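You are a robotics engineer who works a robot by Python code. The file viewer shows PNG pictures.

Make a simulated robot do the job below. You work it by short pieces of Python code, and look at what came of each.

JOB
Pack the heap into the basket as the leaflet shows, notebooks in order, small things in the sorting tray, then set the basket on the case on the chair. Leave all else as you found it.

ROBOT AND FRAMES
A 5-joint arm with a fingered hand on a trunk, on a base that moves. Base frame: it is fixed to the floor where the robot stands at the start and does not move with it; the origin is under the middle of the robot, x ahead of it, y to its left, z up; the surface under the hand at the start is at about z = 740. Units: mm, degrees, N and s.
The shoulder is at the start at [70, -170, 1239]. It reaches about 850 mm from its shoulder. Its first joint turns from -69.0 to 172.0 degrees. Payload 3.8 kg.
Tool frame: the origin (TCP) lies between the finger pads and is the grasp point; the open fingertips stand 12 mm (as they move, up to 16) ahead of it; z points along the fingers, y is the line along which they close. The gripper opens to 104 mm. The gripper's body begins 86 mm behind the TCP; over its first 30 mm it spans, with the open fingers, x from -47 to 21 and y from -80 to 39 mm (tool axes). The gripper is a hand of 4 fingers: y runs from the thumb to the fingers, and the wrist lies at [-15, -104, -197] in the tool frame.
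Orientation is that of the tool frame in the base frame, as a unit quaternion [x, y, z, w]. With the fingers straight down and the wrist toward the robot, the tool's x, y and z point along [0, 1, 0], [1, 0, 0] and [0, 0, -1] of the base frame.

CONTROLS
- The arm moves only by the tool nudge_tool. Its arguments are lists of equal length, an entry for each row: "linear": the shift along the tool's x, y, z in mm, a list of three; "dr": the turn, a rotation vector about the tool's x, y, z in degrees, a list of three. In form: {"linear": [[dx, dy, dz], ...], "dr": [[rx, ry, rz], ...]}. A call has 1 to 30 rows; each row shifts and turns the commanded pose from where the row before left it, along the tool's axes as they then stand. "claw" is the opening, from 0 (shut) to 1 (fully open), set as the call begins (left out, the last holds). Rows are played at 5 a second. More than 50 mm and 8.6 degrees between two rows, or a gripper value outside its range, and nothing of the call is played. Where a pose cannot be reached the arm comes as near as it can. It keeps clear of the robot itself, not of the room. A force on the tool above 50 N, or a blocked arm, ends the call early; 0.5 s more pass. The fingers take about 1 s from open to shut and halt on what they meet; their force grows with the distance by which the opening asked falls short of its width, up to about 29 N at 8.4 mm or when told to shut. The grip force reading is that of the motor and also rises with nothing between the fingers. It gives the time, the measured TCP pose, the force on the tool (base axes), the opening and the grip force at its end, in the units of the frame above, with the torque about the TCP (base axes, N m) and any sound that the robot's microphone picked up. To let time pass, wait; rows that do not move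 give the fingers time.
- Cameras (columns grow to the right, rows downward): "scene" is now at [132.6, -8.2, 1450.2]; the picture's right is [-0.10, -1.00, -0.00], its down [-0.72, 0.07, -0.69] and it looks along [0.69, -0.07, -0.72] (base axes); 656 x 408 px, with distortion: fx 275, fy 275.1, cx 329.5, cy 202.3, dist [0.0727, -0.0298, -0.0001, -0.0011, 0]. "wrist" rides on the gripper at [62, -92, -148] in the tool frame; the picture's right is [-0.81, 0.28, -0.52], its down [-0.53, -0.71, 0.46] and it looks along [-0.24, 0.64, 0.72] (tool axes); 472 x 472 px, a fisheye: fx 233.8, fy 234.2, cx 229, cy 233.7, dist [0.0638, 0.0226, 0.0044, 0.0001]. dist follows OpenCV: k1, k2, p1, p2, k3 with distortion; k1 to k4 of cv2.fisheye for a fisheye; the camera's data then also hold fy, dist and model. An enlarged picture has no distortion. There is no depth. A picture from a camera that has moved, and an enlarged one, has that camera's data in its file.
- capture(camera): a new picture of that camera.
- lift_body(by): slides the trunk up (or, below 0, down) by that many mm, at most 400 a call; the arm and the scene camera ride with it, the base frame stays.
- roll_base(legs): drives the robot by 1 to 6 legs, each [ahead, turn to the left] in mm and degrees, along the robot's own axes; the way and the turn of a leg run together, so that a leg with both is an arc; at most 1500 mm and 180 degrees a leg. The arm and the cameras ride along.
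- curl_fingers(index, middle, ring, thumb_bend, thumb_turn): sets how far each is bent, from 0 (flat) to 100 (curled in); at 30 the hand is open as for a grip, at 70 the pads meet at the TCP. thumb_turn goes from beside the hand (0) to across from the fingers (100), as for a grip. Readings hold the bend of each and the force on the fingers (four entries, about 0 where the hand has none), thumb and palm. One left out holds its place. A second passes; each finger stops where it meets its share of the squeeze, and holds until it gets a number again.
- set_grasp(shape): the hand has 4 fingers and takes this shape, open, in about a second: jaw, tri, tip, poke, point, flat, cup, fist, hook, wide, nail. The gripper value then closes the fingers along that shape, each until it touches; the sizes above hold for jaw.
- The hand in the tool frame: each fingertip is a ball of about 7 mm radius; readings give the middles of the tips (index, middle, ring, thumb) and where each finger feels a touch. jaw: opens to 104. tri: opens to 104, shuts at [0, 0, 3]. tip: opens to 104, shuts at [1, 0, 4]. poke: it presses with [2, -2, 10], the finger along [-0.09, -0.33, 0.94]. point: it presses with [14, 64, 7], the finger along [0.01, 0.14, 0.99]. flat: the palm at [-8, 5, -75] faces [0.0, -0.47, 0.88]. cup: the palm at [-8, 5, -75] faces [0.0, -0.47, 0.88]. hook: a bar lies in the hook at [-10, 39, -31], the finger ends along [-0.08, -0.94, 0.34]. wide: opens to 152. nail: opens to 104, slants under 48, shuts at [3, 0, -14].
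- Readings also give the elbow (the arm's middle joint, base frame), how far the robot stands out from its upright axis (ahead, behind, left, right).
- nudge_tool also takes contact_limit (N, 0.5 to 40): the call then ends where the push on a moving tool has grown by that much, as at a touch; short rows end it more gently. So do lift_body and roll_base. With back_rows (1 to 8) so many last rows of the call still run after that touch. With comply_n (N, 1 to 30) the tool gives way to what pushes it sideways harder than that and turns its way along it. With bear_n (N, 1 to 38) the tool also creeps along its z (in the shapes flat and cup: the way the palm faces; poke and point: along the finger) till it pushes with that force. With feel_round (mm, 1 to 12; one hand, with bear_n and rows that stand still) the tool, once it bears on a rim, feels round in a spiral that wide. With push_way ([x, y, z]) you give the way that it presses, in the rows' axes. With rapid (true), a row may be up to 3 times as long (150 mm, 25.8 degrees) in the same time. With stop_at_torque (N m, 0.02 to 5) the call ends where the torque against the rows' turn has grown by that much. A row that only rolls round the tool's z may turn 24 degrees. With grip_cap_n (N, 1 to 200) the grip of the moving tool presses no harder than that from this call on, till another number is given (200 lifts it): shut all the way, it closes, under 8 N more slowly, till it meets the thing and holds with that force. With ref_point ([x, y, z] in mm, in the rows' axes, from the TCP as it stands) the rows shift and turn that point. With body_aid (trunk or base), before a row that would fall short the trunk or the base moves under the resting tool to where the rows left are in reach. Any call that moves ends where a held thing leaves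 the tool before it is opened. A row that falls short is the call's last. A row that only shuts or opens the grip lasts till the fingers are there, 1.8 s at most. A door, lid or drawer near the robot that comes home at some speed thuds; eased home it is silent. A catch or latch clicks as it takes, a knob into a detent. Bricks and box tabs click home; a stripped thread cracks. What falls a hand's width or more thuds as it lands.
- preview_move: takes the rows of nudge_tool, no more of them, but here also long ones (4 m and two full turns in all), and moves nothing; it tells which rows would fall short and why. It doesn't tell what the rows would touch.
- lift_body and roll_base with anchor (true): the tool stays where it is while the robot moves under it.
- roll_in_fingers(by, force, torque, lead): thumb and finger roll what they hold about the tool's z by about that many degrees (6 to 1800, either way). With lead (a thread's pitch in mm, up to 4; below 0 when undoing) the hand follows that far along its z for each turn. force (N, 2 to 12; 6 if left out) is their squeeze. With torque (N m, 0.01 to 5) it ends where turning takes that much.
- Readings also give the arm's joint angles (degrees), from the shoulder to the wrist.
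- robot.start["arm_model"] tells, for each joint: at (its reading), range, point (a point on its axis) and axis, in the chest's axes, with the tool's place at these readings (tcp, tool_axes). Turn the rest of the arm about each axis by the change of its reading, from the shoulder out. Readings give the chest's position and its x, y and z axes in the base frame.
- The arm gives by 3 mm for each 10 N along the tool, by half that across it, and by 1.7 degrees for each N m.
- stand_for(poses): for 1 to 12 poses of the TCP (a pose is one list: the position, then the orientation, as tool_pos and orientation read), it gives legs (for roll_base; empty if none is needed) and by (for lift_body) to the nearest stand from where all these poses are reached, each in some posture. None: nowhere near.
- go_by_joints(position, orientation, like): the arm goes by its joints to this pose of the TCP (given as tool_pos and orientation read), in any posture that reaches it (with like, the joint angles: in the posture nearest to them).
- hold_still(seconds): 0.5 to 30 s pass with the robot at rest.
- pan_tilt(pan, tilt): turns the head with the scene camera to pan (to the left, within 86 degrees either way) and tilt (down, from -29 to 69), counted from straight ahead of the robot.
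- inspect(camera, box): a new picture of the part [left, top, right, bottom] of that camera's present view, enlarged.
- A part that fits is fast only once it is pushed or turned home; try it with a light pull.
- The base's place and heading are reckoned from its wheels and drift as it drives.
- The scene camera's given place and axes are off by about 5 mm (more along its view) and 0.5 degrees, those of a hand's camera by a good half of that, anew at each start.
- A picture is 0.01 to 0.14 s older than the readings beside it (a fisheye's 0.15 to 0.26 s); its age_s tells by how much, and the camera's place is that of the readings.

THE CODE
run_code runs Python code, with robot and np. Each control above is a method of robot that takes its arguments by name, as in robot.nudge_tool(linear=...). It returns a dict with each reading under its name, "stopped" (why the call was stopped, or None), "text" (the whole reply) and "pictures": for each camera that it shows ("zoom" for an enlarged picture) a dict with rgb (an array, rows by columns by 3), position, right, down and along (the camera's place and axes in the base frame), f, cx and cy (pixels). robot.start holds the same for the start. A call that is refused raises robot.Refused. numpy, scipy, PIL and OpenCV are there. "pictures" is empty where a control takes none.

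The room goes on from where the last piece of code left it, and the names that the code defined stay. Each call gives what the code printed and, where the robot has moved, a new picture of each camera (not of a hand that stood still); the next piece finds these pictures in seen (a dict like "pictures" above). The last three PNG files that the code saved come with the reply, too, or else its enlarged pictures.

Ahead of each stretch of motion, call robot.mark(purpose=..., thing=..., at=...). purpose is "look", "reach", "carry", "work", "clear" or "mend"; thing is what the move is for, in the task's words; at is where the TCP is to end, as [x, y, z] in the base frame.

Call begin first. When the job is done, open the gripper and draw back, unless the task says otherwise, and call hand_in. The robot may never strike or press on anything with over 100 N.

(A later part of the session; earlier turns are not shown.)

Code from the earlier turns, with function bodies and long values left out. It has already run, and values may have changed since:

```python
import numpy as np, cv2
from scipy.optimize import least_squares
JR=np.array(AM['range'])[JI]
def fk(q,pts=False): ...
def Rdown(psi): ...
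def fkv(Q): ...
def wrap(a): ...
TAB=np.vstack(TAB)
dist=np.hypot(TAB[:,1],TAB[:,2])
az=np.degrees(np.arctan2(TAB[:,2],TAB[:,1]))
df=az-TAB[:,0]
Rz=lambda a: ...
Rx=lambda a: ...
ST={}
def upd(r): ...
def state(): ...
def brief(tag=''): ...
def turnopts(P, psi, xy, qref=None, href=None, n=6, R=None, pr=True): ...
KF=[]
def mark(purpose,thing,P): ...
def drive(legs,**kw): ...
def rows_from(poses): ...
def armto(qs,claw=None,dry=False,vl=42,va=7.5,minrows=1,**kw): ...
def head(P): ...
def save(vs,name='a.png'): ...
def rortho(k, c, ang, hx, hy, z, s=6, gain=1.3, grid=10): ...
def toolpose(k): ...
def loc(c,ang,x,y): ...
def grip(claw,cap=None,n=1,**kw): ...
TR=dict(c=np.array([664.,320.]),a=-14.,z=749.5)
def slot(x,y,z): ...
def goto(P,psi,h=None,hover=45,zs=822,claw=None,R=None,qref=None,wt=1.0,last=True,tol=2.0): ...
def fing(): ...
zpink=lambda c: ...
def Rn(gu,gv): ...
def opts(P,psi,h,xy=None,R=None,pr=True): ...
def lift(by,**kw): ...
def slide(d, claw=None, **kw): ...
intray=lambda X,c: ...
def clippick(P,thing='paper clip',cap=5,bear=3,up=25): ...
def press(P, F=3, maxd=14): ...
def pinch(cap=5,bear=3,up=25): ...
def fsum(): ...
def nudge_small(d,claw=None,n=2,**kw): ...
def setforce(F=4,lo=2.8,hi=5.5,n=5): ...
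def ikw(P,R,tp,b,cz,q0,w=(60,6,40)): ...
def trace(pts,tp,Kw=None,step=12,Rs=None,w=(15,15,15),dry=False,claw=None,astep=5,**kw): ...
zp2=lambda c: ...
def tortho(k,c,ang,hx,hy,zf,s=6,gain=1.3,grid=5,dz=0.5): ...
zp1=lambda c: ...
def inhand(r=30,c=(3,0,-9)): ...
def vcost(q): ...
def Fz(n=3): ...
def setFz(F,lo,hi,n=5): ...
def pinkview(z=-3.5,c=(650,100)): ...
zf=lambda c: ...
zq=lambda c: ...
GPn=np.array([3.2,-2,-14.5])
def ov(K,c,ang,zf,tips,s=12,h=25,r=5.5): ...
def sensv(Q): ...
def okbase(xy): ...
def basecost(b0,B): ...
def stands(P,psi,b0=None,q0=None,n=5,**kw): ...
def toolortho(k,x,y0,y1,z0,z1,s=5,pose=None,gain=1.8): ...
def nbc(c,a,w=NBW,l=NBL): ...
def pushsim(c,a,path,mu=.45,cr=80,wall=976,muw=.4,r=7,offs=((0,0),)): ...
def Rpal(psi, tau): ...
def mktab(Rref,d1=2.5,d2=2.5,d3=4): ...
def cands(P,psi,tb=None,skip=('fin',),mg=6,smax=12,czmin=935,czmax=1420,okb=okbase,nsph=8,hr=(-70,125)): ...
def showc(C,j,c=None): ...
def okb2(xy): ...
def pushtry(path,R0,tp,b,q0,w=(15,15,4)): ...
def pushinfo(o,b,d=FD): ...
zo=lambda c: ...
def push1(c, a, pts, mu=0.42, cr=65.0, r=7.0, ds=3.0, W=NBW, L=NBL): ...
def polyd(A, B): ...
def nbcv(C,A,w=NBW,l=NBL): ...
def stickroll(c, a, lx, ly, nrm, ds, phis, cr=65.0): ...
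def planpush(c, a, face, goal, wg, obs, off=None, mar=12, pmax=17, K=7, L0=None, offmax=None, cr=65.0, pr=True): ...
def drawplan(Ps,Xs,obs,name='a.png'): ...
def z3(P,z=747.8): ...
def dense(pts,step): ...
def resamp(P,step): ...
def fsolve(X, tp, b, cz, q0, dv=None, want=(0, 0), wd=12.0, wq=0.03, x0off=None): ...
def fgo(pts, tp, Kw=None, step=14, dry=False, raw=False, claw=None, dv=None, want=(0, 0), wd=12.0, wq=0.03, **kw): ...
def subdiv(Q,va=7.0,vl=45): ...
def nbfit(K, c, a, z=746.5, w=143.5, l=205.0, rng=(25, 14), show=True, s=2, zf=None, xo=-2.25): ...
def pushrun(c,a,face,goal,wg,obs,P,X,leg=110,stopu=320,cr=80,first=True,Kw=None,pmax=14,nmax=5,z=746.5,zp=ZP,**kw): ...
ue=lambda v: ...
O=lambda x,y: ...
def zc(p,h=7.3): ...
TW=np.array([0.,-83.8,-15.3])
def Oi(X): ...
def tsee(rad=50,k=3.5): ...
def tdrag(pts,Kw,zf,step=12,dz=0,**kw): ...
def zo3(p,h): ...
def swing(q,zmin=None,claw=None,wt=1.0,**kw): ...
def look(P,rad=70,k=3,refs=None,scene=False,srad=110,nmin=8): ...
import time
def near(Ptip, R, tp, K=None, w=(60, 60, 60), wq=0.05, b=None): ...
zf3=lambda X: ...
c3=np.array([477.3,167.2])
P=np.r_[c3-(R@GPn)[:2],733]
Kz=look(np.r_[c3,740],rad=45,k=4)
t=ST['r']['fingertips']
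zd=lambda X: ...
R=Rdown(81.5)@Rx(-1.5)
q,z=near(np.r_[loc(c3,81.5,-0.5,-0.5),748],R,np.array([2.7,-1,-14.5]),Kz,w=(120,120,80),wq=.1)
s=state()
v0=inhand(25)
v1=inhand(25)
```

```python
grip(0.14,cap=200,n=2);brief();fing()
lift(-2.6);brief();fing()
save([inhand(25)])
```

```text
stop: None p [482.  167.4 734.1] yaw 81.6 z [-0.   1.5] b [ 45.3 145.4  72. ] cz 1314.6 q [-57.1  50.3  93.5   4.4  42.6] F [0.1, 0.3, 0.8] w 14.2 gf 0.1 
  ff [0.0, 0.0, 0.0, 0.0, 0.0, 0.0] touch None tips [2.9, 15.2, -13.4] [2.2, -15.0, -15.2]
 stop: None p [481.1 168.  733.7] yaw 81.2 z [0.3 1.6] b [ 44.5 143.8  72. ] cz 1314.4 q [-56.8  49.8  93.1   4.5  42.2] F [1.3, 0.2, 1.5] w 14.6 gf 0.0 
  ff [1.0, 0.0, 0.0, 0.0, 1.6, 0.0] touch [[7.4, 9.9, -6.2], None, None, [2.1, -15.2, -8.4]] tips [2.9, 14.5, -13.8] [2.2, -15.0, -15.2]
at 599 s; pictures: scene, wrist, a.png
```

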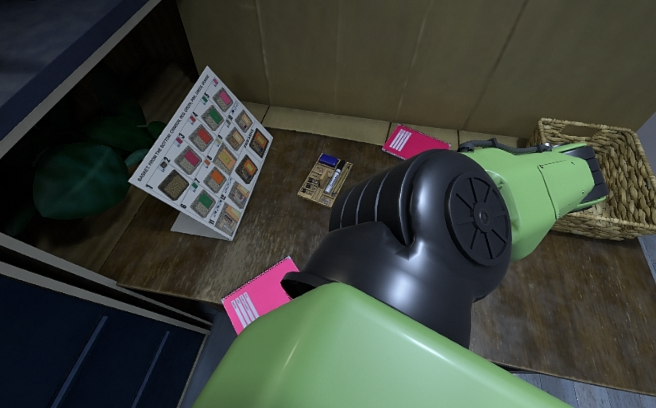

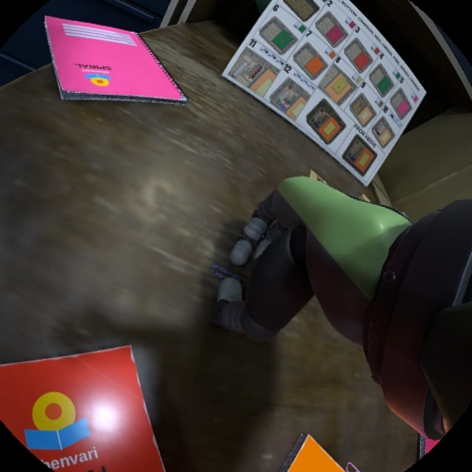

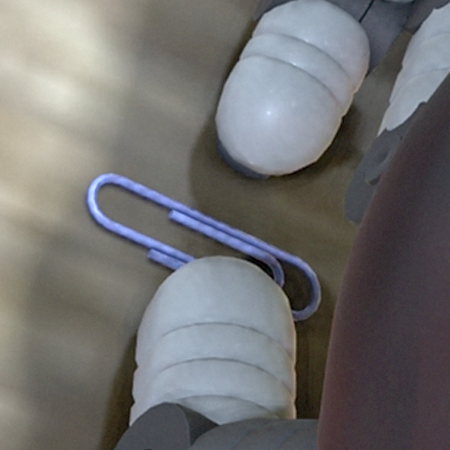

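```python
grip(0,cap=3,n=6);brief();fing()
save([inhand(25)])
```

```text
stop: None p [480.8 167.3 733.1] yaw 81.2 z [0.3 1.6] b [ 44.8 144.1  72. ] cz 1314.3 q [-56.8  49.7  93.    4.6  42.1] F [-0.7, 0.0, 4.2] w 5.2 gf 3.0 
  ff [3.0, 0.0, 0.1, 0.0, 1.8, 0.1] touch [[7.3, 1.9, -9.6], None, None, [4.2, -6.7, -9.1]] tips [4.3, 7.1, -15.0] [3.3, -11.5, -16.3]
at 601 s; pictures: scene, wrist, a.png
```

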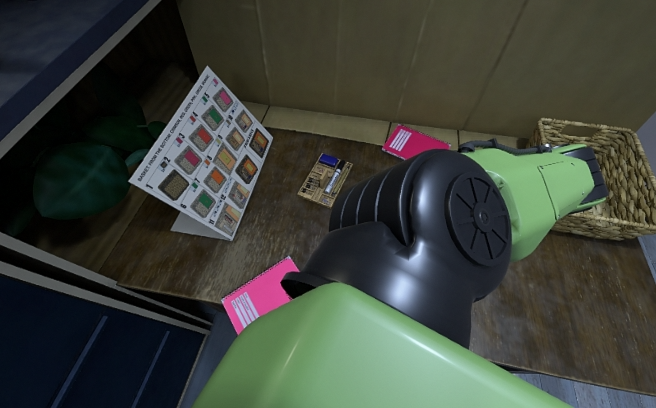

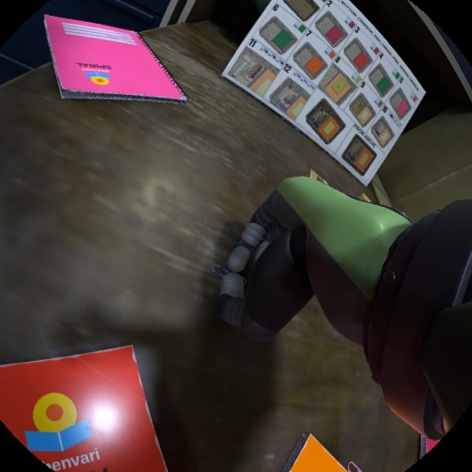

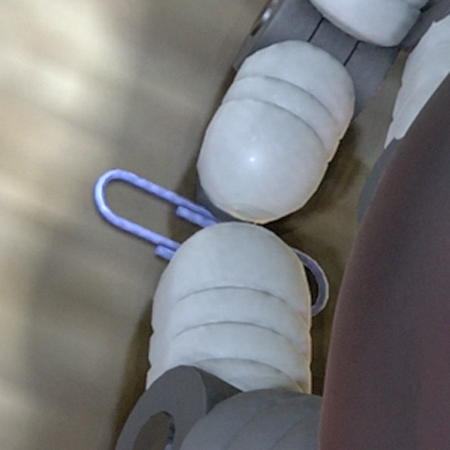

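```python
lift(12,contact_limit=15);brief();fing()
save([inhand(25)])
```

```text
stop: the held thing left the tool; the commanded pose is now the measured one p [481.2 167.6 738.4] yaw 81.3 z [0.2 1.5] b [ 46.1 144.6  72. ] cz 1321.4 q [-56.8  49.8  93.    4.7  42.2] F [-0.7, -0.3, 0.6] w 0.0 gf 3.4 
  ff [0.0, 0.0, 0.1, 0.1, 0.0, 0.0] touch None tips [3.8, 5.6, -12.9] [3.9, -7.0, -15.0]
at 602 s; pictures: scene, wrist, a.png
```

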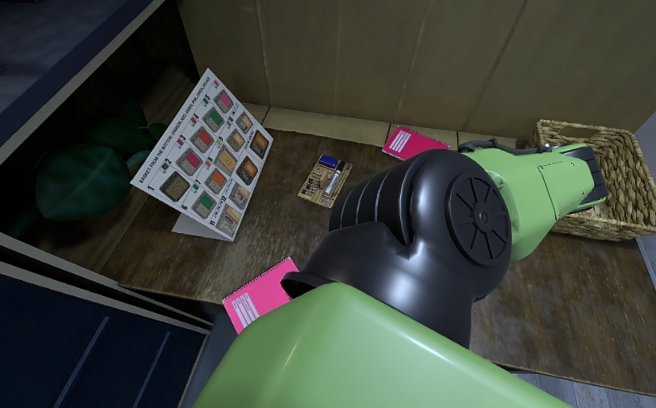

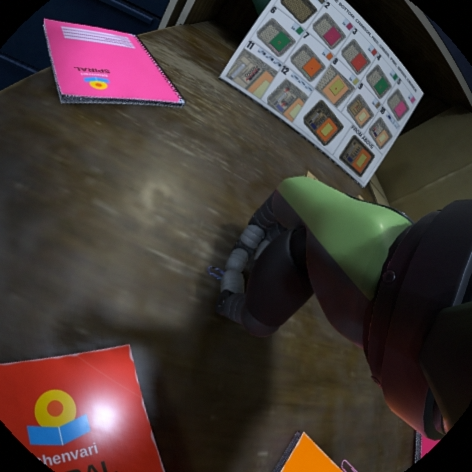

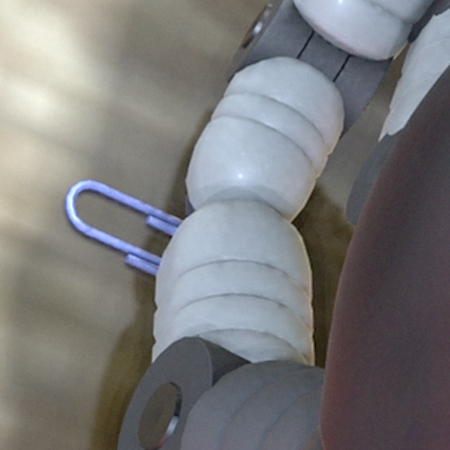

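```python
print(dist.min(),dist.max())
for v in (-350,-250,-150,100,200):
    for psi in (90,-90):
        print('v',v,'psi',psi);turnopts([216,v,731],psi,np.array([46,144.]),n=2)
for v in (120,200):
  for psi in (90,-90):
    print('stands v',v,psi);o=stands([216,v,731],psi,n=4,okb=okb2,hr=(-120,180))
```

```text
32.861898081685545 914.3855015251221
v -350 psi 90
  c3.3 h-33 [-62. 143.  88.  59.  28.] cz1061 mg4 [ 4. 16.] (131, 'desk', 7)
v -350 psi -90
  c0.0 h-12 [-31.  44. 112. -81. 101.] cz1247 mg32 [ 5. 25.] (132, 'desk', 7)
  c0.0 h-13 [-30.  43. 113. -82. 100.] cz1241 mg31 [ 5. 25.] (132, 'desk', 7)
v -250 psi 90
  c3.0 h-30 [-59. 142. 110.  38.  31.] cz1082 mg5 [ 3. 13.] (131, 'desk', 7)
  c3.1 h-29 [-61. 141. 109.  37.  30.] cz1096 mg5 [ 3. 11.] (131, 'desk', 7)
v -250 psi -90
  c1.0 h4 [-54.  50. 132. -94. 131.] cz1202 mg12 [ 5. 22.] (132, 'desk', 7)
  c1.6 h1 [-51.  49. 134. -97. 127.] cz1192 mg10 [ 4. 22.] (132, 'desk', 7)
v -150 psi 90
  c2.1 h-24 [-58. 139. 129.  18.  36.] cz1082 mg8 [ 3. 16.] (131, 'desk', 7)
  c2.8 h-23 [-60. 137. 128.  16.  34.] cz1095 mg6 [ 3. 15.] (131, 'desk', 7)
v -150 psi -90
v 100 psi 90
v 100 psi -90
v 200 psi 90
v 200 psi -90
stands v 120 90
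   c7.7 b [ -93 -248   96] q [-53  90 130 -44  94] cz1141 mg13 s6/8 cl131
   c7.8 b [-124  -99   93] q [-51  41 106 -19  44] cz1306 mg15 s6/24 cl131
   c8.0 b [-124 -343  112] q [-51  73 102 -26  90] cz1230 mg15 s6/11 cl131
   c8.1 b [-127 -193  102] q [-47  46 102 -22  56] cz1302 mg19 s6/24 cl131
stands v 120 -90
   c12.6 b [-85 386  34] q [-43  31 116 -99 141] cz1283 mg16 s6/29 cl132
   c14.1 b [-152  362   40] q [-30  27  92 -88 139] cz1363 mg27 s8/30 cl132
stands v 200 90
   c8.0 b [ -72 -188  100] q [-53  88 130 -46  96] cz1145 mg13 s7/9 cl131
   c8.0 b [-104 -281  116] q [-51  73 102 -28  93] cz1230 mg15 s7/12 cl131
   c8.1 b [-115  -63   94] q [-51  48 114 -28  52] cz1266 mg15 s6/21 cl131
   c8.3 b [-120 -331  128] q [-46  59  78 -13  88] cz1295 mg20 s6/19 cl131
stands v 200 -90
   c15.6 b [-151  390   40] q [ -30   27  110 -106  139] cz1291 mg9 s7/31 cl132
at 602 s; pictures: none, as the robot has not moved
```

```python
def dragres(Q,b,cz,X,dyaw,tp=TW,t0=-9.):
    p,R,Pj=fkv(Q);C=Rz(b[2]);W=(p+R@tp)@C.T+[b[0],b[1],cz];Rw=C@R
    yaw=np.degrees(np.unwrap(np.arctan2(Rw[:,1,1],Rw[:,0,1])));tx=-np.degrees(np.arcsin(Rw[:,2,1]));ty=np.degrees(np.arcsin(Rw[:,2,0]))
    F=(p+R@np.array([-10,85,-8.]))@C.T+[b[0],b[1],cz]
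    return W,yaw,tx,ty,F,Pj
def dragcost(Q,b,cz,X,dyaw):
    W,yaw,tx,ty,F,Pj=dragres(Q,b,cz,X,dyaw)
    l=(F[:,:2]-TR['c'])@Rz(TR['a'])[:2,:2];dt=np.maximum(np.abs(l[:,0])-96,np.abs(l[:,1])-61)
    rw=np.hypot(Pj[:,3,0],Pj[:,3,1])
    return np.r_[(W-X).ravel()*2,(yaw[-1]-yaw[0]-dyaw)/2,(tx+10)/5,np.maximum(0,tx+6),ty/5,np.maximum(0,50-dt)/8,np.maximum(0,12-np.minimum(Q-JR[:,0],JR[:,1]-Q)).ravel()/3,np.diff(Q,axis=0).ravel()/25,np.maximum(0,340-rw)/10]
def dragplan(X,dyaw,xy=None,xy0=(-115,-63),n=40,seed=0,wxy=1/100):
    rng=np.random.default_rng(seed);N=len(X);out=[]
    for it in range(n):
        x_=np.array(xy0 if xy is None else xy,float);m=X[N//2];d=m[:2]-x_;D=np.hypot(*d);A=np.degrees(np.arctan2(d[1],d[0]))
        idx=np.where((abs(dist-D-rng.uniform(-30,90))<10)&(TAB[:,9]>12))[0];i=rng.choice(idx);h=wrap(A-az[i])
        if not -70<h<140: continue
        x0=np.r_[x_,h,m[2]-15-TAB[i,3],np.tile(TAB[i,4:9],N)]
        def f(x):
            return np.r_[dragcost(x[4:].reshape(N,5),x[:3],x[3],X,dyaw),(x[:2]-x_)*(wxy if xy is None else 3),max(0,x[0]-46),max(0,x[3]-1430)/5]
        s=least_squares(f,x0,max_nfev=30,x_scale=np.r_[5,5,1,5,np.ones(N*5)]);out.append((s.cost,s.x))
    out.sort(key=lambda o:o[0]);res=[]
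    for c,x in out:
        if any(abs(x[4:]-y[4:]).max()<15 for y in res): continue
        res.append(x);Q=x[4:].reshape(N,5);W,yaw,tx,ty,F,_=dragres(Q,x[:3],x[3],X,dyaw)
        print('c%.1f b'%c,np.round(x[:3]),'cz%.0f'%x[3],'q0',np.round(Q[0]),'q1',np.round(Q[-1]),'yaw',np.round(yaw),'tx',np.round(tx),'ty',np.round(ty))
        if len(res)>2: break
    return res
X3=np.array([[483,166,747.3],[420,174,747.3],[360,182,747.3],[295,191,747.3],[233,200,747.3]])
X5=np.array([[646,11,747.3],[640,60,747.3],[560,115,747.3],[450,140,747.3],[340,130,747.3],[238,120,747.3]])
t0=time.time();r3=dragplan(X3,8.5,n=24);print(time.time()-t0);r5=dragplan(X5,34,n=24);print(time.time()-t0)
```

```text
c1.0 b [-85. -61.  97.] cz1314 q0 [-36.  55.  58.  18.  63.] q1 [-38.  37. 101. -17.  41.] yaw [82. 91. 94. 94. 91.] tx [-10. -10. -10. -10. -11.] ty [-1.  0. -0. -0.  1.]
c1.1 b [-97. -55. 102.] cz1301 q0 [-41.  56.  51.  35.  58.] q1 [-46.  46. 100.  -5.  43.] yaw [ 98. 109. 114. 112. 106.] tx [-10. -10. -10. -10. -11.] ty [-1.  0.  0.  0.  1.]
c1.3 b [-52. -52. 106.] cz1370 q0 [-33.  45.  42.  33.  52.] q1 [-39.  30.  89.  -4.  34.] yaw [ 93. 101. 104. 104. 102.] tx [-10. -10. -10. -10. -10.] ty [-2.  0.  0.  0.  1.]
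17.029945850372314
c3.5 b [-97. -48.  42.] cz1195 q0 [ 39.  27.  42. -39.  23.] q1 [-11. -10. 120. -62.  -6.] yaw [ 9. 11. 20. 31. 41. 44.] tx [-11. -12. -10. -10. -10.  -9.] ty [-4.  0. -0. -0.  0.  5.]
c3.9 b [-53. -82.  85.] cz1256 q0 [-34.  63.  47.   9.  88.] q1 [-39.  33. 119. -34.  39.] yaw [44. 31. 32. 73. 81. 78.] tx [-10. -13. -11. -10. -10.  -9.] ty [-1. -0.  1. -1. -0.  3.]
c4.2 b [-60. -78.  82.] cz1222 q0 [-40.  69.  56.   1.  99.] q1 [-38.  35. 126. -43.  43.] yaw [38. 31. 32. 32. 64. 73.] tx [-10. -14. -13. -10.  -7.  -9.] ty [-1.  0.  0.  0. -0.  3.]
39.38801383972168
at 602 s; pictures: none, as the robot has not moved
```

```python
good=(TAB[:,9]>=8)
def feas(P,psi,xy,tol=2.,hr=(-60,125)):
    d=np.array(P[:2])-xy;D=np.hypot(*d);A=np.degrees(np.arctan2(d[1],d[0]))
    i=np.where(good&(abs(dist-D)<8))[0];i=i[abs(wrap(df[i]-(A-psi)))<tol];h=wrap(A-az[i]);cz=P[2]-TAB[i,3];m=(h>hr[0])&(h<hr[1])&(cz<1420)&(cz>950)
    return h[m]
sm=slot(-76,-43.5,743);lg=slot(34.8,14.9,748)
for y in (-80,0,80,160):
  for x in (-140,-90,-40,10):
    xy=np.array([x,y],float)
    vs=[v for v in range(-350,281,30) if len(feas([216,v,731],90,xy,hr=(50,125)))]
    s_=[p for p in (-40,-14,10,56,76,96,140,166) if len(feas(sm,p,xy))]
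    l_=[p for p in (-35,-22,-10,5,145,158,170) if len(feas(lg,p,xy))]
    print(xy,'pinch v',vs,'small',s_,'large',l_)
```

```text
[-140.  -80.] pinch v [-350, -320, -290, -260, -230, -110, -80, -50, -20, 10, 40, 70, 100, 130, 160, 190, 220, 250, 280] small [-40, -14, 10, 56, 76, 96] large []
[-90. -80.] pinch v [-350, -320, -290, -80, -50, -20, 10, 40, 70, 100, 130, 160, 190, 220, 250, 280] small [-40, -14, 10, 56, 76, 96] large [-22, -10, 5]
[-40. -80.] pinch v [-350, -320, -290, -50, -20, 10, 40, 70, 100, 130, 160, 190, 220, 250, 280] small [-40, -14, 10, 56, 76, 96, 140] large [-35, -22, -10, 5]
[ 10. -80.] pinch v [-350, -320, 10, 40, 70, 100, 130, 160, 190, 220, 250, 280] small [-40, -14, 10, 56, 76, 96, 140, 166] large [-35, -22, -10, 5]
[-140.    0.] pinch v [-320, -290, -260, -230, -200, -170, -140, -20, 10, 40, 70, 100, 130, 160, 190, 220, 250, 280] small [-40, -14, 10, 56, 76, 96] large [-22, -10, 5]
[-90.   0.] pinch v [-320, -290, -260, -230, -200, 10, 40, 70, 100, 130, 160, 190, 220, 250, 280] small [-40, -14, 10, 56, 76, 96, 140] large [-35, -22, -10, 5]
[-40.   0.] pinch v [-320, -290, -260, -230, -200, 40, 70, 100, 130, 160, 190, 220, 250, 280] small [-40, -14, 10, 56, 76, 96, 140] large [-35, -22, -10, 5]
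[10.  0.] pinch v [-290, -260, 100, 130, 160, 190, 220, 250, 280] small [-40, -14, 10, 56, 76, 96, 140, 166] large [-35, -22, -10, 5]
[-140.   80.] pinch v [-230, -200, -170, -140, -110, -80, -50, 40, 70, 100, 130, 160, 190, 220, 250, 280] small [-40, -14, 10, 56, 76, 96] large [-35, -22, -10, 5]
[-90.  80.] pinch v [-230, -200, -170, -140, -110, 100, 130, 160, 190, 220, 250, 280] small [-40, -14, 10, 56, 76, 96, 140] large [-35, -22, -10, 5]
[-40.  80.] pinch v [-230, -200, -170, -140, 130, 160, 190, 220, 250, 280] small [-40, -14, 10, 56, 76, 96, 140, 166] large [-35, -22, -10, 5]
[10. 80.] pinch v [-200, -170, 160, 190, 220, 250, 280] small [-40, -14, 10, 56, 76, 96, 140, 166] large [-35, -22, -10, 5, 145]
[-140.  160.] pinch v [-140, -110, -80, -50, -20, 10, 130, 160, 190, 220, 250, 280] small [-40, -14, 10, 56, 76, 96] large [-35, -22, -10, 5]
[-90. 160.] pinch v [-140, -110, -80, -50, 160, 190, 220, 250, 280] small [-40, -14, 10, 56, 76, 96, 140] large [-35, -22, -10, 5]
[-40. 160.] pinch v [-170, -140, -110, -80, -50, 190, 220, 250, 280] small [-40, -14, 10, 56, 76, 96, 140, 166] large [-35, -22, -10, 5]
[ 10. 160.] pinch v [-140, -110, -80, 250, 280] small [-40, -14, 10, 56, 76, 96, 140, 166] large [-35, -22, -10, 5, 145]
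at 602 s; pictures: none, as the robot has not moved
```

```python
xy=np.array([-70,-45.])
for nm,P,psis in [('p200',[216,205,731],(90,)),('p120',[216,125,731],(90,)),('small',sm,(-14,56,76,96)),('large',lg,(-22,-10,5))]:
    for psi in psis:
        print(nm,psi);turnopts(P,psi,xy,n=2,qref=np.array([-50,50,110,-25,50]))
Kt=[k for k in (KF.values() if isinstance(KF,dict) else KF) if k['i'] in (99,101,105,106)]
save([rortho(k,TR['c'],TR['a'],105,70,745,s=4,grid=20) for k in Kt])
```

```text
p200 90
  c1.4 h92 [-52.  46. 127. -39.  47.] cz1225 mg14 [ 8. 28.] (131, 'desk', 7)
  c2.6 h97 [-46.  31. 107. -25.  36.] cz1320 mg20 [14. 64.] (131, 'desk', 7)
p120 90
  c2.5 h86 [-57.  37. 123. -29.  34.] cz1255 mg9 [ 7. 25.] (131, 'desk', 7)
  c2.5 h92 [-50.  25. 101. -14.  27.] cz1351 mg16 [13. 56.] (131, 'desk', 7)
small -14
  c1.8 h78 [ 19.  39.  71. -87.  80.] cz1188 mg28 [ 7. 36.] (139, 'desk', 3)
  c1.9 h77 [ 19.  39.  72. -88.  79.] cz1182 mg27 [ 7. 37.] (134, 'desk', 3)
small 56
  c1.3 h110 [-49.  62.  50.   6. 105.] cz1281 mg17 [ 5. 12.] (140, 'fin', 7)
  c1.3 h107 [-51.  66.  56.   3. 107.] cz1267 mg15 [ 6. 10.] (140, 'fin', 7)
small 76
  c1.1 h102 [-51.  72.  55.  19.  93.] cz1232 mg15 [5. 9.] (133, 'fin', 7)
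  c1.3 h107 [-49.  66.  46.  24.  90.] cz1251 mg17 [ 5. 11.] (133, 'fin', 7)
small 96
  c1.3 h78 [-50. 110.  70.  32.  96.] cz1056 mg16 [ 6. 13.] (126, 'fin', 7)
  c1.5 h107 [-51.  70.  39.  44.  79.] cz1207 mg15 [ 5. 13.] (126, 'fin', 7)
large -22
  c2.6 h89 [ 54.  62.  47. -98.  60.] cz920 mg17 [ 7. 40.] (45, 'desk', 3)
  c3.2 h88 [ 44.  53.  27. -72.  72.] cz1115 mg25 [10. 44.] (95, 'fin', 7)
large -10
  c3.1 h83 [ 44.  47.  27. -63.  62.] cz1149 mg25 [10. 33.] (95, 'fin', 7)
  c3.9 h88 [ 46.  50.  13. -52.  62.] cz1177 mg11 [ 8. 21.] (95, 'fin', 7)
large 5
  c3.9 h78 [ 49.  41.  18. -47.  45.] cz1181 mg16 [12. 20.] (94, 'fin', 7)
  c4.9 h73 [ 49.  38.  37. -63.  43.] cz1116 mg35 [17. 76.] (94, 'fin', 7)
at 602 s; pictures: none, as the robot has not moved
```

```python
def dragfix(X,dyaw,xy,h0,cz0,Q0_,fixh=False,fixcz=False):
    N=len(X);x0=np.r_[h0,cz0,np.linspace(Q0_[0],Q0_[1],N).ravel()]
    def f(x): return np.r_[dragcost(x[2:].reshape(N,5),np.r_[xy,x[0]],x[1],X,dyaw),(x[0]-h0)*(30 if fixh else .05),(x[1]-cz0)*(10 if fixcz else .003)]
    x=least_squares(f,x0,max_nfev=60,x_scale=np.r_[1,5,np.ones(N*5)]);c=x.cost;x=x.x;Q=x[2:].reshape(N,5);W,yaw,tx,ty,F,_=dragres(Q,np.r_[xy,x[0]],x[1],X,dyaw)
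    print('c%.1f h%.1f cz%.0f'%(c,x[0],x[1]),'q0',np.round(Q[0]),'q1',np.round(Q[-1]),'yaw',np.round(yaw),'tx',np.round(tx),'ty',np.round(ty),'err %.1f'%abs(W-X).max());return x[0],x[1],Q
def arcs(b0,b1):
    def end(x):
        p=np.array(b0[:2],float);h=b0[2]
        for L,t in((x[0],x[1]),(x[2],x[3])):
            r=np.radians(t);ch=L*(np.sinc(r/2/np.pi));a=np.radians(h+t/2);p=p+ch*np.array([np.cos(a),np.sin(a)]);h+=t
        return np.r_[p,h]
    best=None
    for s0 in(1,-1):
      for s1 in(1,-1):
        D=np.hypot(*(np.array(b1[:2])-b0[:2]))/2
        s=least_squares(lambda x:np.r_[end(x)-b1,x*[.002,.01,.002,.01]],[s0*D,0,s1*D,b1[2]-b0[2]])
        if best is None or s.cost<best.cost: best=s
    x=best.x;print('arcs',np.round(x,1),np.round(end(x)-b1,1));return [[x[0],x[1]],[x[2],x[3]]]
xy=np.array([-80,-45.]);X3[-1,1]=205;X5[-1,1]=125
h3,cz3,Q3=dragfix(X3,8.5,xy,95,1314,[[-36,55,58,18,63],[-38,37,101,-17,41]])
h5,cz5,Q5=dragfix(X5,34,xy,85,1256,[[-34,63,47,9,88],[-39,33,119,-34,39]])
legs=arcs(state()['b'],np.r_[xy,h3])
mark('mend','small paper clip',X3[0]+[0,80,0])
lift(85);upd(robot.set_grasp(shape='wide'));drive(legs);brief()
head([400,170,740])
Kw,Ks=look([400,150,740],rad=200,k=1.6,scene=True,srad=250)
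```

```text
c0.9 h96.4 cz1324 q0 [-36.  53.  58.  19.  61.] q1 [-37.  34. 100. -16.  38.] yaw [82. 91. 94. 94. 91.] tx [-10. -10. -10. -10. -11.] ty [-1.  0. -0. -0.  1.] err 0.0
c4.4 h80.2 cz1224 q0 [-35.  67.  48.  10.  90.] q1 [-43.  42. 125. -36.  47.] yaw [42. 30. 32. 73. 84. 76.] tx [-12. -15. -12.  -9.  -9.  -9.] ty [-2. -0.  1. -1. -0.  3.] err 0.0
arcs [-233.4  -30.9    3.    55.3] [ 0. -0. -0.]
 stop: None p [308.  151.5 822.5] yaw 105.5 z [-0.5  1.3] b [-79.2 -47.1  96.1] cz 1403.3 q [-57.   50.2  93.2   4.6  42.5] F [0.9, 0.2, 0.3] w 151.7 gf 0.1 
look [208, 178, 31, 207, 191, 169] G [0.35, -0.54, -0.72] nz [-0.3 -0.1 -0.1] tool [307.  151.6 822.7] 105.5
at 610 s; pictures: scene, wrist, 1400_zoom.png, 1401_zoom.png, 1402_zoom.png
```

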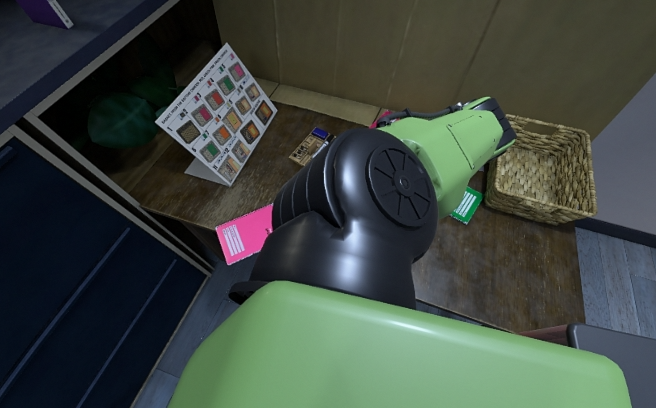

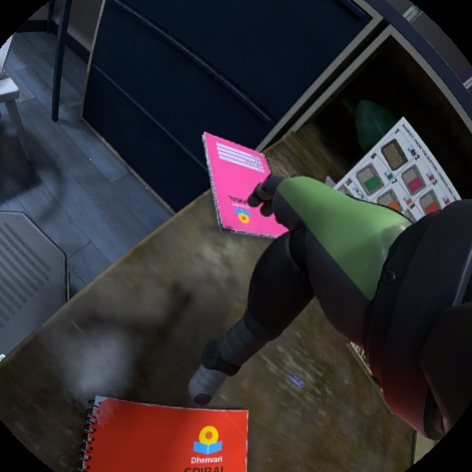

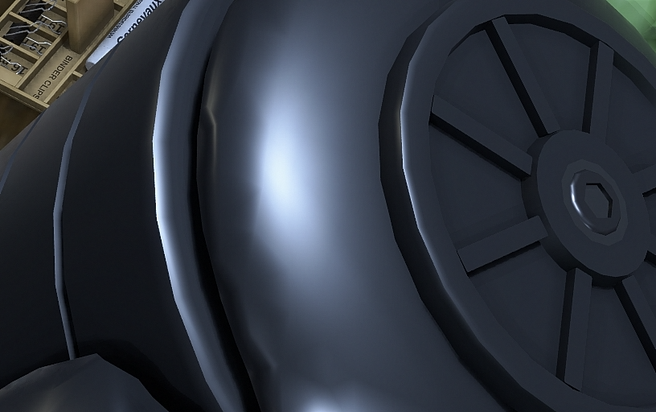

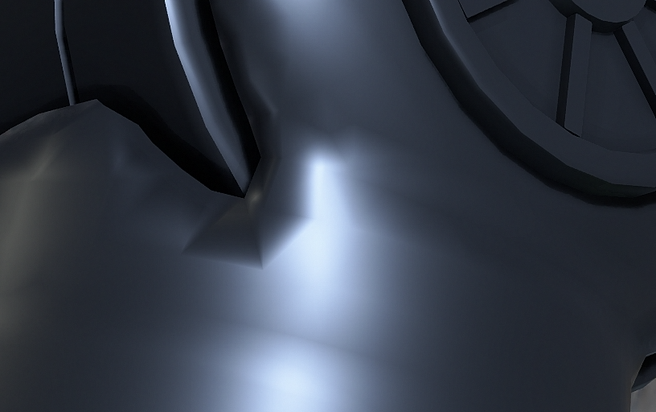

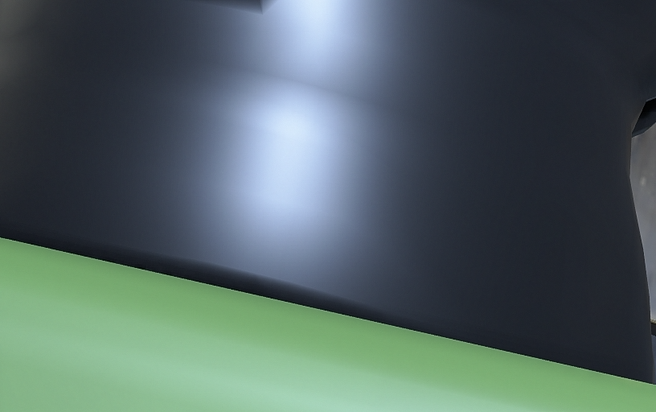

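```python
s=state();h3,cz3,Q3=dragfix(X3,8.5,s['b'][:2],s['b'][2],1324,[Q3[0],Q3[-1]],fixh=True)
swing(Q3[0],zmin=800);lift(cz3+16-state()['cz']);brief();fing()
K,th=tsee();print(th)
save([ov(K,c3,0,zd,[TW],s=10,h=30,r=7)])
```

```text
c0.9 h96.0 cz1319 q0 [-36.  54.  59.  18.  62.] q1 [-37.  35. 100. -16.  39.] yaw [82. 91. 94. 93. 91.] tx [-10. -10. -10. -10. -11.] ty [-1.  0. -0. -0.  1.] err 0.0
rows 7 z 819..831 tilt max 10 clear (80, 'desk', 11)
 stop: None p [494.7 249.3 761.6] yaw 82.4 z [2.4 9.6] b [-82.4 -46.   96. ] cz 1336.0 q [-35.8  53.4  58.5  18.   61.5] F [0.3, 0.5, 0.5] w 151.7 gf 0.1 
  ff [0.1, 0.0, 0.0, 0.0, 0.1, 0.0] touch None tips [5.1, 81.9, -14.2] [0.8, -84.9, -14.9]
look [28, 0, 28] G [0.58, -0.66, -0.73] nz [ 0.3 -0.2 -0.6] tool [494.2 249.8 761.3] 82.3
[482.5 165.4 761.8]
tip local [ 5.2 -1.8] bottom rel 15.272218407311811
at 613 s; pictures: scene, wrist, a.png
```

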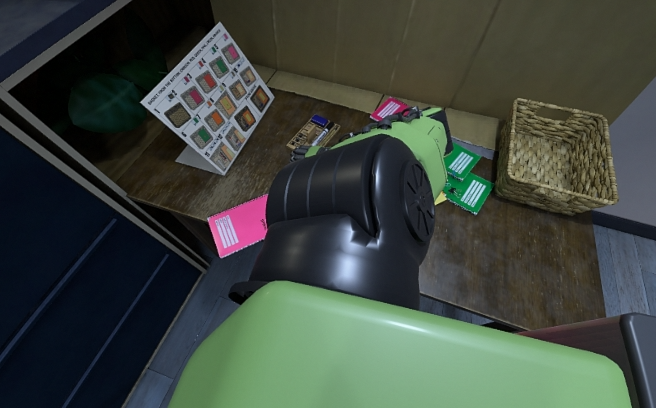

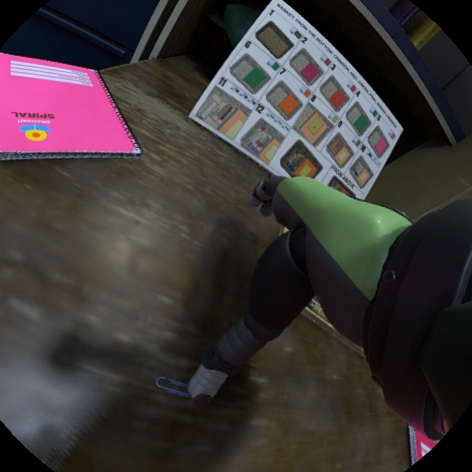

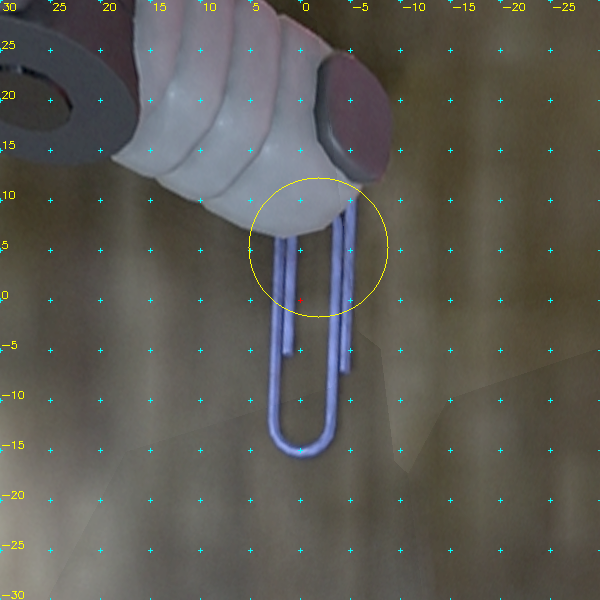

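```python
def fixpos(q,Pm,tp):
    # least change of q that puts tool point tp at Pm (chest frame)
    q0=q.copy()
    return least_squares(lambda q:np.r_[(fk(q)[0]+fk(q)[1]@tp-Pm)*5,(q-q0)*.1],q0).x
def runQ(Q,**kw):
    s=state();Q=np.vstack([s['q'],Q]);lin,dr=rows_from([fk(q) for q in Q])
    assert np.linalg.norm(dr,axis=1).max()<8.5 and np.linalg.norm(lin,axis=1).max()<50,(np.linalg.norm(dr,axis=1).max(),np.linalg.norm(lin,axis=1).max())
    t=robot.preview_move(linear=lin[:30],dr=dr[:30])['text'];assert t.startswith('every row'),t
    for i in range(0,len(lin),30):
        r=upd(robot.nudge_tool(linear=lin[i:i+30],dr=dr[i:i+30],**kw))
        if r['stopped']: break
    return r
def drag2(pts,dyaw,K,Qg=None,step=16,dz=0,dry=False,upto=None,**kw):
    s=state();C=Rz(s['b'][2]);o=np.array([s['b'][0],s['b'][1],s['cz']]);pm,Rm=fk(s['q']);xm=C@(pm+Rm@TW)+o;pt,Rt=toolpose(K);off=xm-(pt+Rt@TW)
    X=np.array([xm]+[np.r_[np.array(p[:2])+off[:2],xm[2]+dz] for p in pts]);N=len(X)
    G0=np.tile(s['q'],(N-1,1)) if Qg is None else np.array(Qg,float)
    x=least_squares(lambda x:dragcost(np.vstack([s['q'],x.reshape(-1,5)]),s['b'],s['cz'],X,dyaw),G0.ravel(),max_nfev=80).x;Q=np.vstack([s['q'],x.reshape(-1,5)])
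    W,yaw,tx,ty,F,_=dragres(Q,s['b'],s['cz'],X,dyaw);print('yaw',np.round(yaw),'tx',np.round(tx),'ty',np.round(ty),'err %.1f'%abs(W-X).max(),'q1',np.round(Q[-1]))
    if upto: X,Q,yaw=X[:upto+1],Q[:upto+1],yaw[:upto+1]
    L=np.r_[0,np.cumsum(np.maximum(np.maximum(np.linalg.norm(np.diff(X,axis=0),axis=1)/step,np.abs(np.diff(yaw))/4),np.abs(np.diff(Q,axis=0)).max(1)/5))];n=max(2,int(np.ceil(L[-1]+1.4)));w=np.ones(n)
    if n>=4: w[[0,-1]]=.45;w[[1,-2]]=.8
    t=np.cumsum(w)/w.sum()*L[-1];I=lambda A:np.array([np.interp(t,L,A[:,j]) for j in range(A.shape[1])]).T
    Qd=np.array([fixpos(q,C.T@(x-o),TW) for q,x in zip(I(Q),I(X))]);print('rows',n)
    if not dry: runQ(Qd,**kw);brief();fing()
    return Q
fgo([th+[0.5,1.3,-6]],TW,Kw=K,dv=state()['R'].T@[0,0,-1.],raw=True)
s=state();lift(746.2-(s['p']+s['R']@TW)[2]);brief();fing()
K,th=tsee();print(th)
save([ov(K,c3,0,zd,[TW],s=10,h=30,r=7)])
```

```text
fgo rows 1 incl [0. 0.] [0. 0.] yaw [79. 79.] err 0.0 q [-34.  52.  57.  16.  62.] dq 1.7 ang 2.8 lin 8
 stop: None p [497.7 249.2 746.4] yaw 79.5 z [2.9 9.2] b [-80.8 -46.4  96. ] cz 1326.1 q [-34.7  52.6  57.6  16.3  62.1] F [0.2, -0.3, 2.9] w 151.9 gf 0.1 
  ff [0.0, 0.0, 0.1, 0.0, 2.5, 0.1] touch [None, None, None, [-0.9, -85.0, -9.1]] tips [5.1, 81.9, -14.2] [0.8, -84.9, -14.9]
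look [12, 0, 14] G [0.64, -0.72, -0.72] nz [0.1 0.  0.5] tool [498.5 249.3 746.3] 79.7
[483.  165.5 747.2]
tip local [ 5.7 -1.7] bottom rel 0.7236783402526044
at 615 s; pictures: scene, wrist, a.png
```

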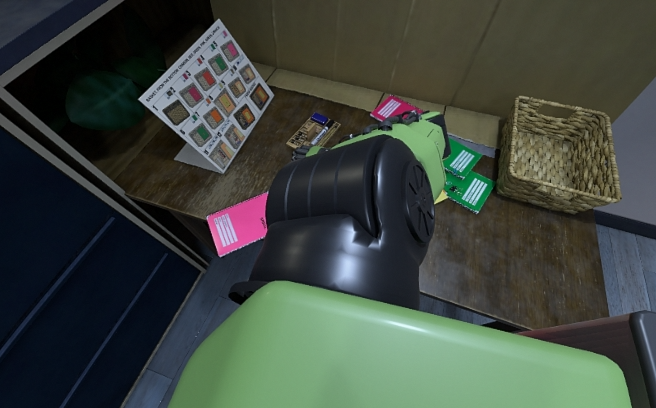

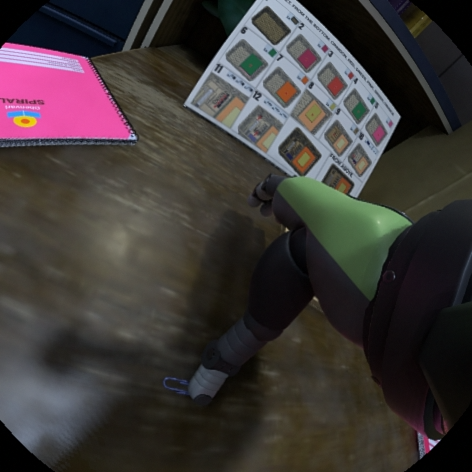

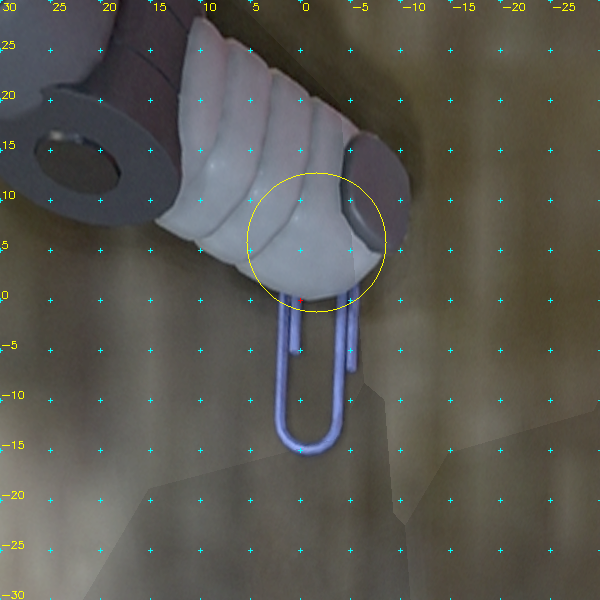

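```python
Qx=drag2([(420,175),(360,185),(300,196),(262,203)],2,K,Qg=Q3[1:],step=18)
K,th=tsee();print(th)
save([ov(K,th[:2]-[15,0],0,zd,[TW],s=8,h=40,r=7)])
```

```text
yaw [80. 88. 91. 90. 82.] tx [-10. -10. -10. -10.  -7.] ty [-1.  0.  0.  0.  2.] err 0.0 q1 [-36.  38.  96. -19.  49.]
rows 14
 stop: None p [273.  288.8 741.6] yaw 81.8 z [-1.5  7.3] b [-80.6 -46.6  96. ] cz 1326.2 q [-36.3  38.1  96.2 -19.2  49.1] F [0.3, -0.4, 3.1] w 151.9 gf 0.1 
  ff [0.0, 0.0, 0.0, 0.1, 2.4, 0.0] touch [None, None, None, [-0.1, -85.2, -8.5]] tips [5.1, 81.9, -14.2] [0.8, -84.9, -14.9]
look [0, 0, 0] G [0.64, -0.72, -0.72] nz [0. 0. 0.] tool [271.7 288.1 742.6] 81.8
[260.1 203.9 747.5]
tip local [15.  0.] bottom rel 1.0185382844656488
at 618 s; pictures: scene, wrist, a.png
```

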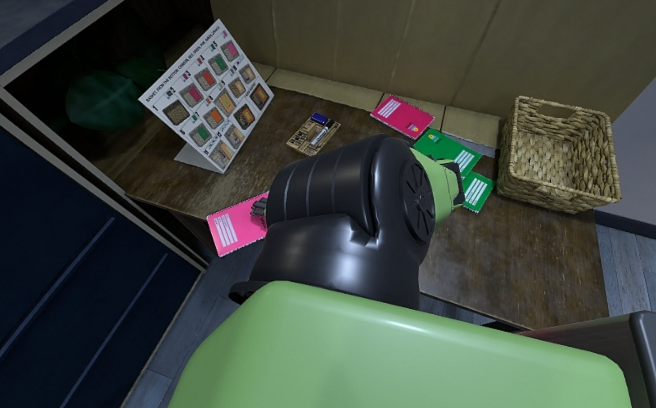

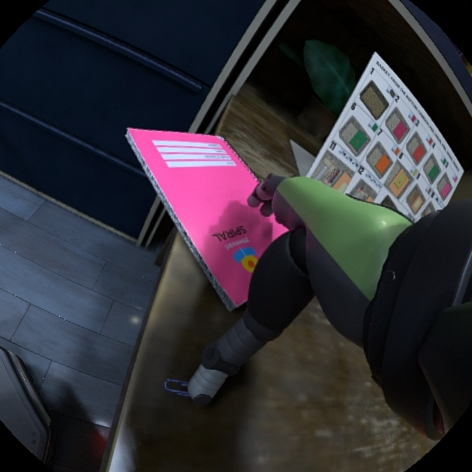

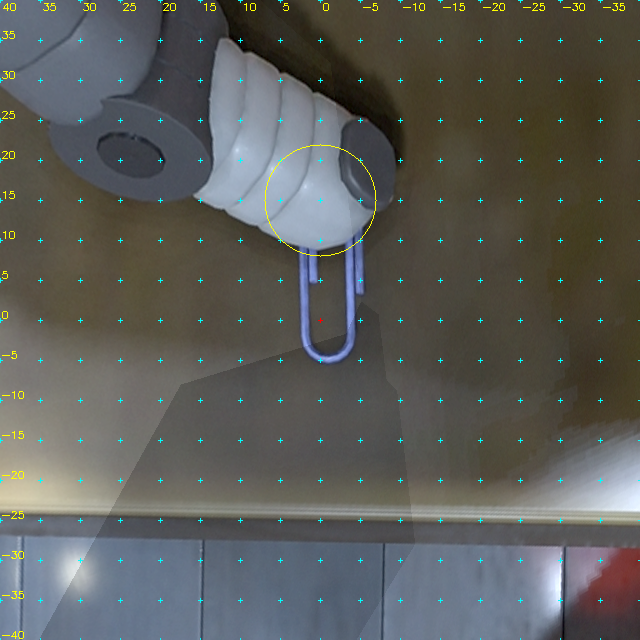

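```python
Qx=drag2([th[:2]+[-14,0.3],th[:2]+[-28.5,0.6]],-.5,K,step=10)
K,th=tsee(rad=35,k=5);print(th)
save([ov(K,th[:2]-[10,0],0,zd,[TW],s=16,h=20,r=7)])
```

```text
yaw [82. 88. 82.] tx [-7. -9. -6.] ty [2. 1. 3.] err 0.0 q1 [-35.  34.  99. -23.  45.]
rows 5
 stop: None p [245.7 287.6 741.6] yaw 81.8 z [-1.6  6.6] b [-80.6 -46.6  96. ] cz 1326.2 q [-35.4  34.1  99.2 -23.1  45.2] F [0.7, 0.4, 2.5] w 151.9 gf 0.1 
  ff [0.0, 0.0, 0.0, 0.1, 2.6, 0.0] touch [None, None, None, [-1.0, -84.6, -9.1]] tips [5.1, 81.9, -14.2] [0.8, -84.9, -14.9]
look [0, 0, 0] G [0.64, -0.72, -0.72] nz [0. 0. 0.] tool [245.1 288.3 741.7] 81.8
[233.8 204.  747.4]
tip local [10.  0.] bottom rel 0.8759223142117207
at 619 s; pictures: scene, wrist, a.png
```

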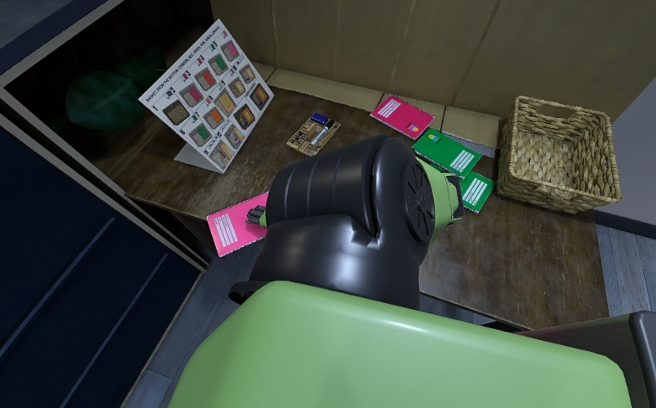

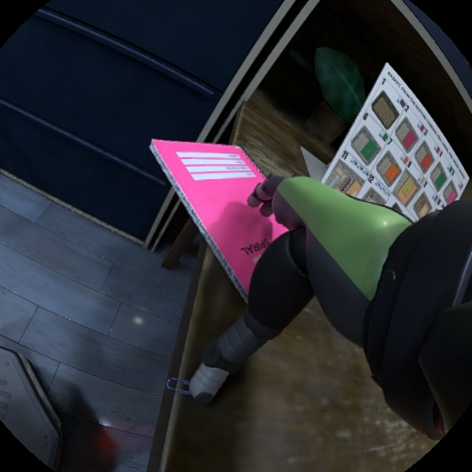

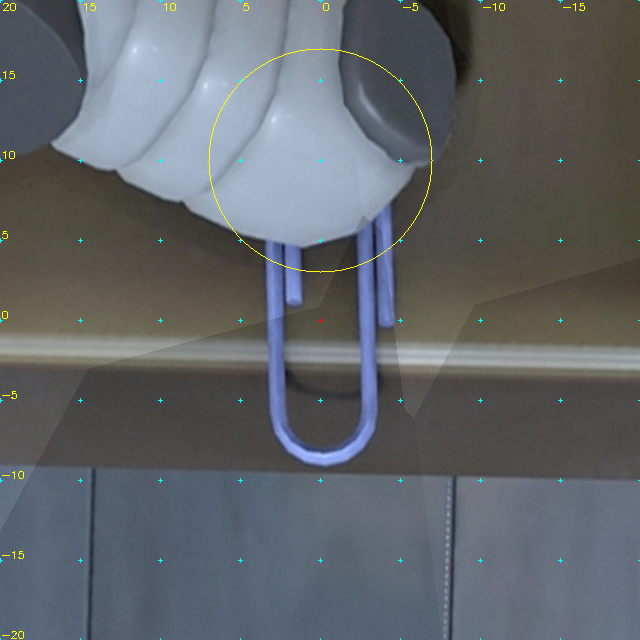

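```python
s=state();C=Rz(s['b'][2]);pm,Rm=fk(s['q'])
q=fixpos(s['q'],pm+Rm@TW+C.T@[-4.3,0,0],TW);runQ(np.linspace(s['q'],q,3)[1:]);brief();fing()
c0=th[:2]-[10,0]
K,th=tsee(rad=35,k=5);print(th)
save([ov(K,c0,0,zd,[TW],s=16,h=20,r=7)])
```

```text
stop: None p [240.4 287.  742.6] yaw 81.5 z [-2.2  7. ] b [-80.6 -46.5  96. ] cz 1326.2 q [-35.7  33.8  99.4 -22.6  45.5] F [1.0, 0.2, 2.0] w 151.9 gf 0.0 
  ff [0.0, 0.0, 0.0, 0.1, 2.3, 0.0] touch [None, None, None, [0.0, -82.8, -8.6]] tips [5.1, 81.9, -14.2] [0.8, -84.9, -14.9]
look [0, 0, 0] G [0.64, -0.72, -0.72] nz [0. 0. 0.] tool [240.2 286.9 742.2] 81.7
[228.8 202.7 747.7]
tip local [ 5.  -1.3] bottom rel 1.1506048568242022
at 620 s; pictures: scene, wrist, a.png
```

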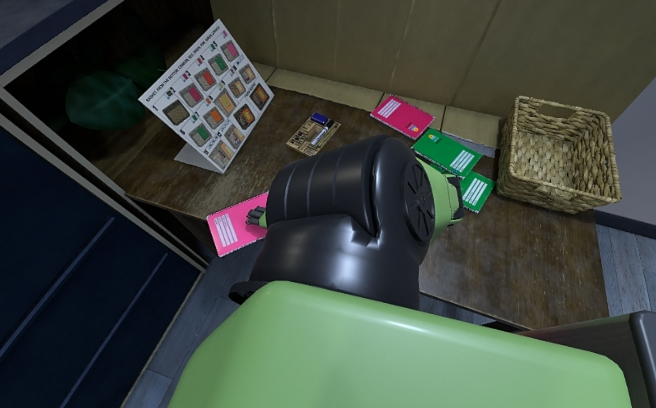

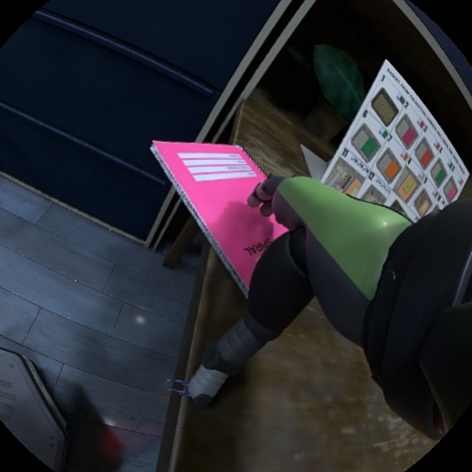

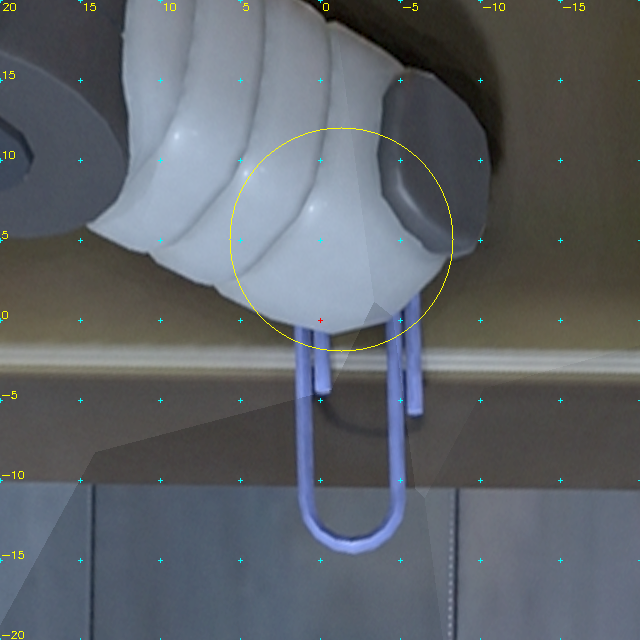

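```python
mark('clear','small paper clip',state()['p']+[0,0,40])
lift(14,contact_limit=10);K,th=tsee(rad=35,k=5);v0=rortho(K,c0,0,20,20,740,s=14,grid=5)
E3=np.array([c0[0]-3.0,c0[1]-2.0])
s=state();h5,cz5,Q5=dragfix(X5,34,s['b'][:2],88,1256,[Q5[0],Q5[-1]])
h5b,cz5b,Q5b=dragfix(X5,34,s['b'][:2],s['b'][2],1300,[Q5[0],Q5[-1]],fixh=True)
save([v0])
```

```text
look [0, 0, 0] G [0.64, -0.72, -0.72] nz [0. 0. 0.] tool [240.6 288.9 754.1] 81.6
c4.4 h80.4 cz1225 q0 [-35.  67.  47.  10.  90.] q1 [-43.  42. 124. -35.  47.] yaw [42. 30. 32. 73. 84. 76.] tx [-12. -15. -12.  -9.  -8.  -9.] ty [-2. -0.  1. -1. -0.  3.] err 0.0
c18.7 h96.0 cz1281 q0 [-26.  54.  13.  32.  59.] q1 [-54.  47. 109.  -9.  48.] yaw [ 65.  24.  31. 103. 116. 100.] tx [ -7. -12.  -5.  -6.  -8.  -6.] ty [-18.  -3.  -3.   2.   3.   6.] err 0.1
at 621 s; pictures: scene, wrist, a.png
```

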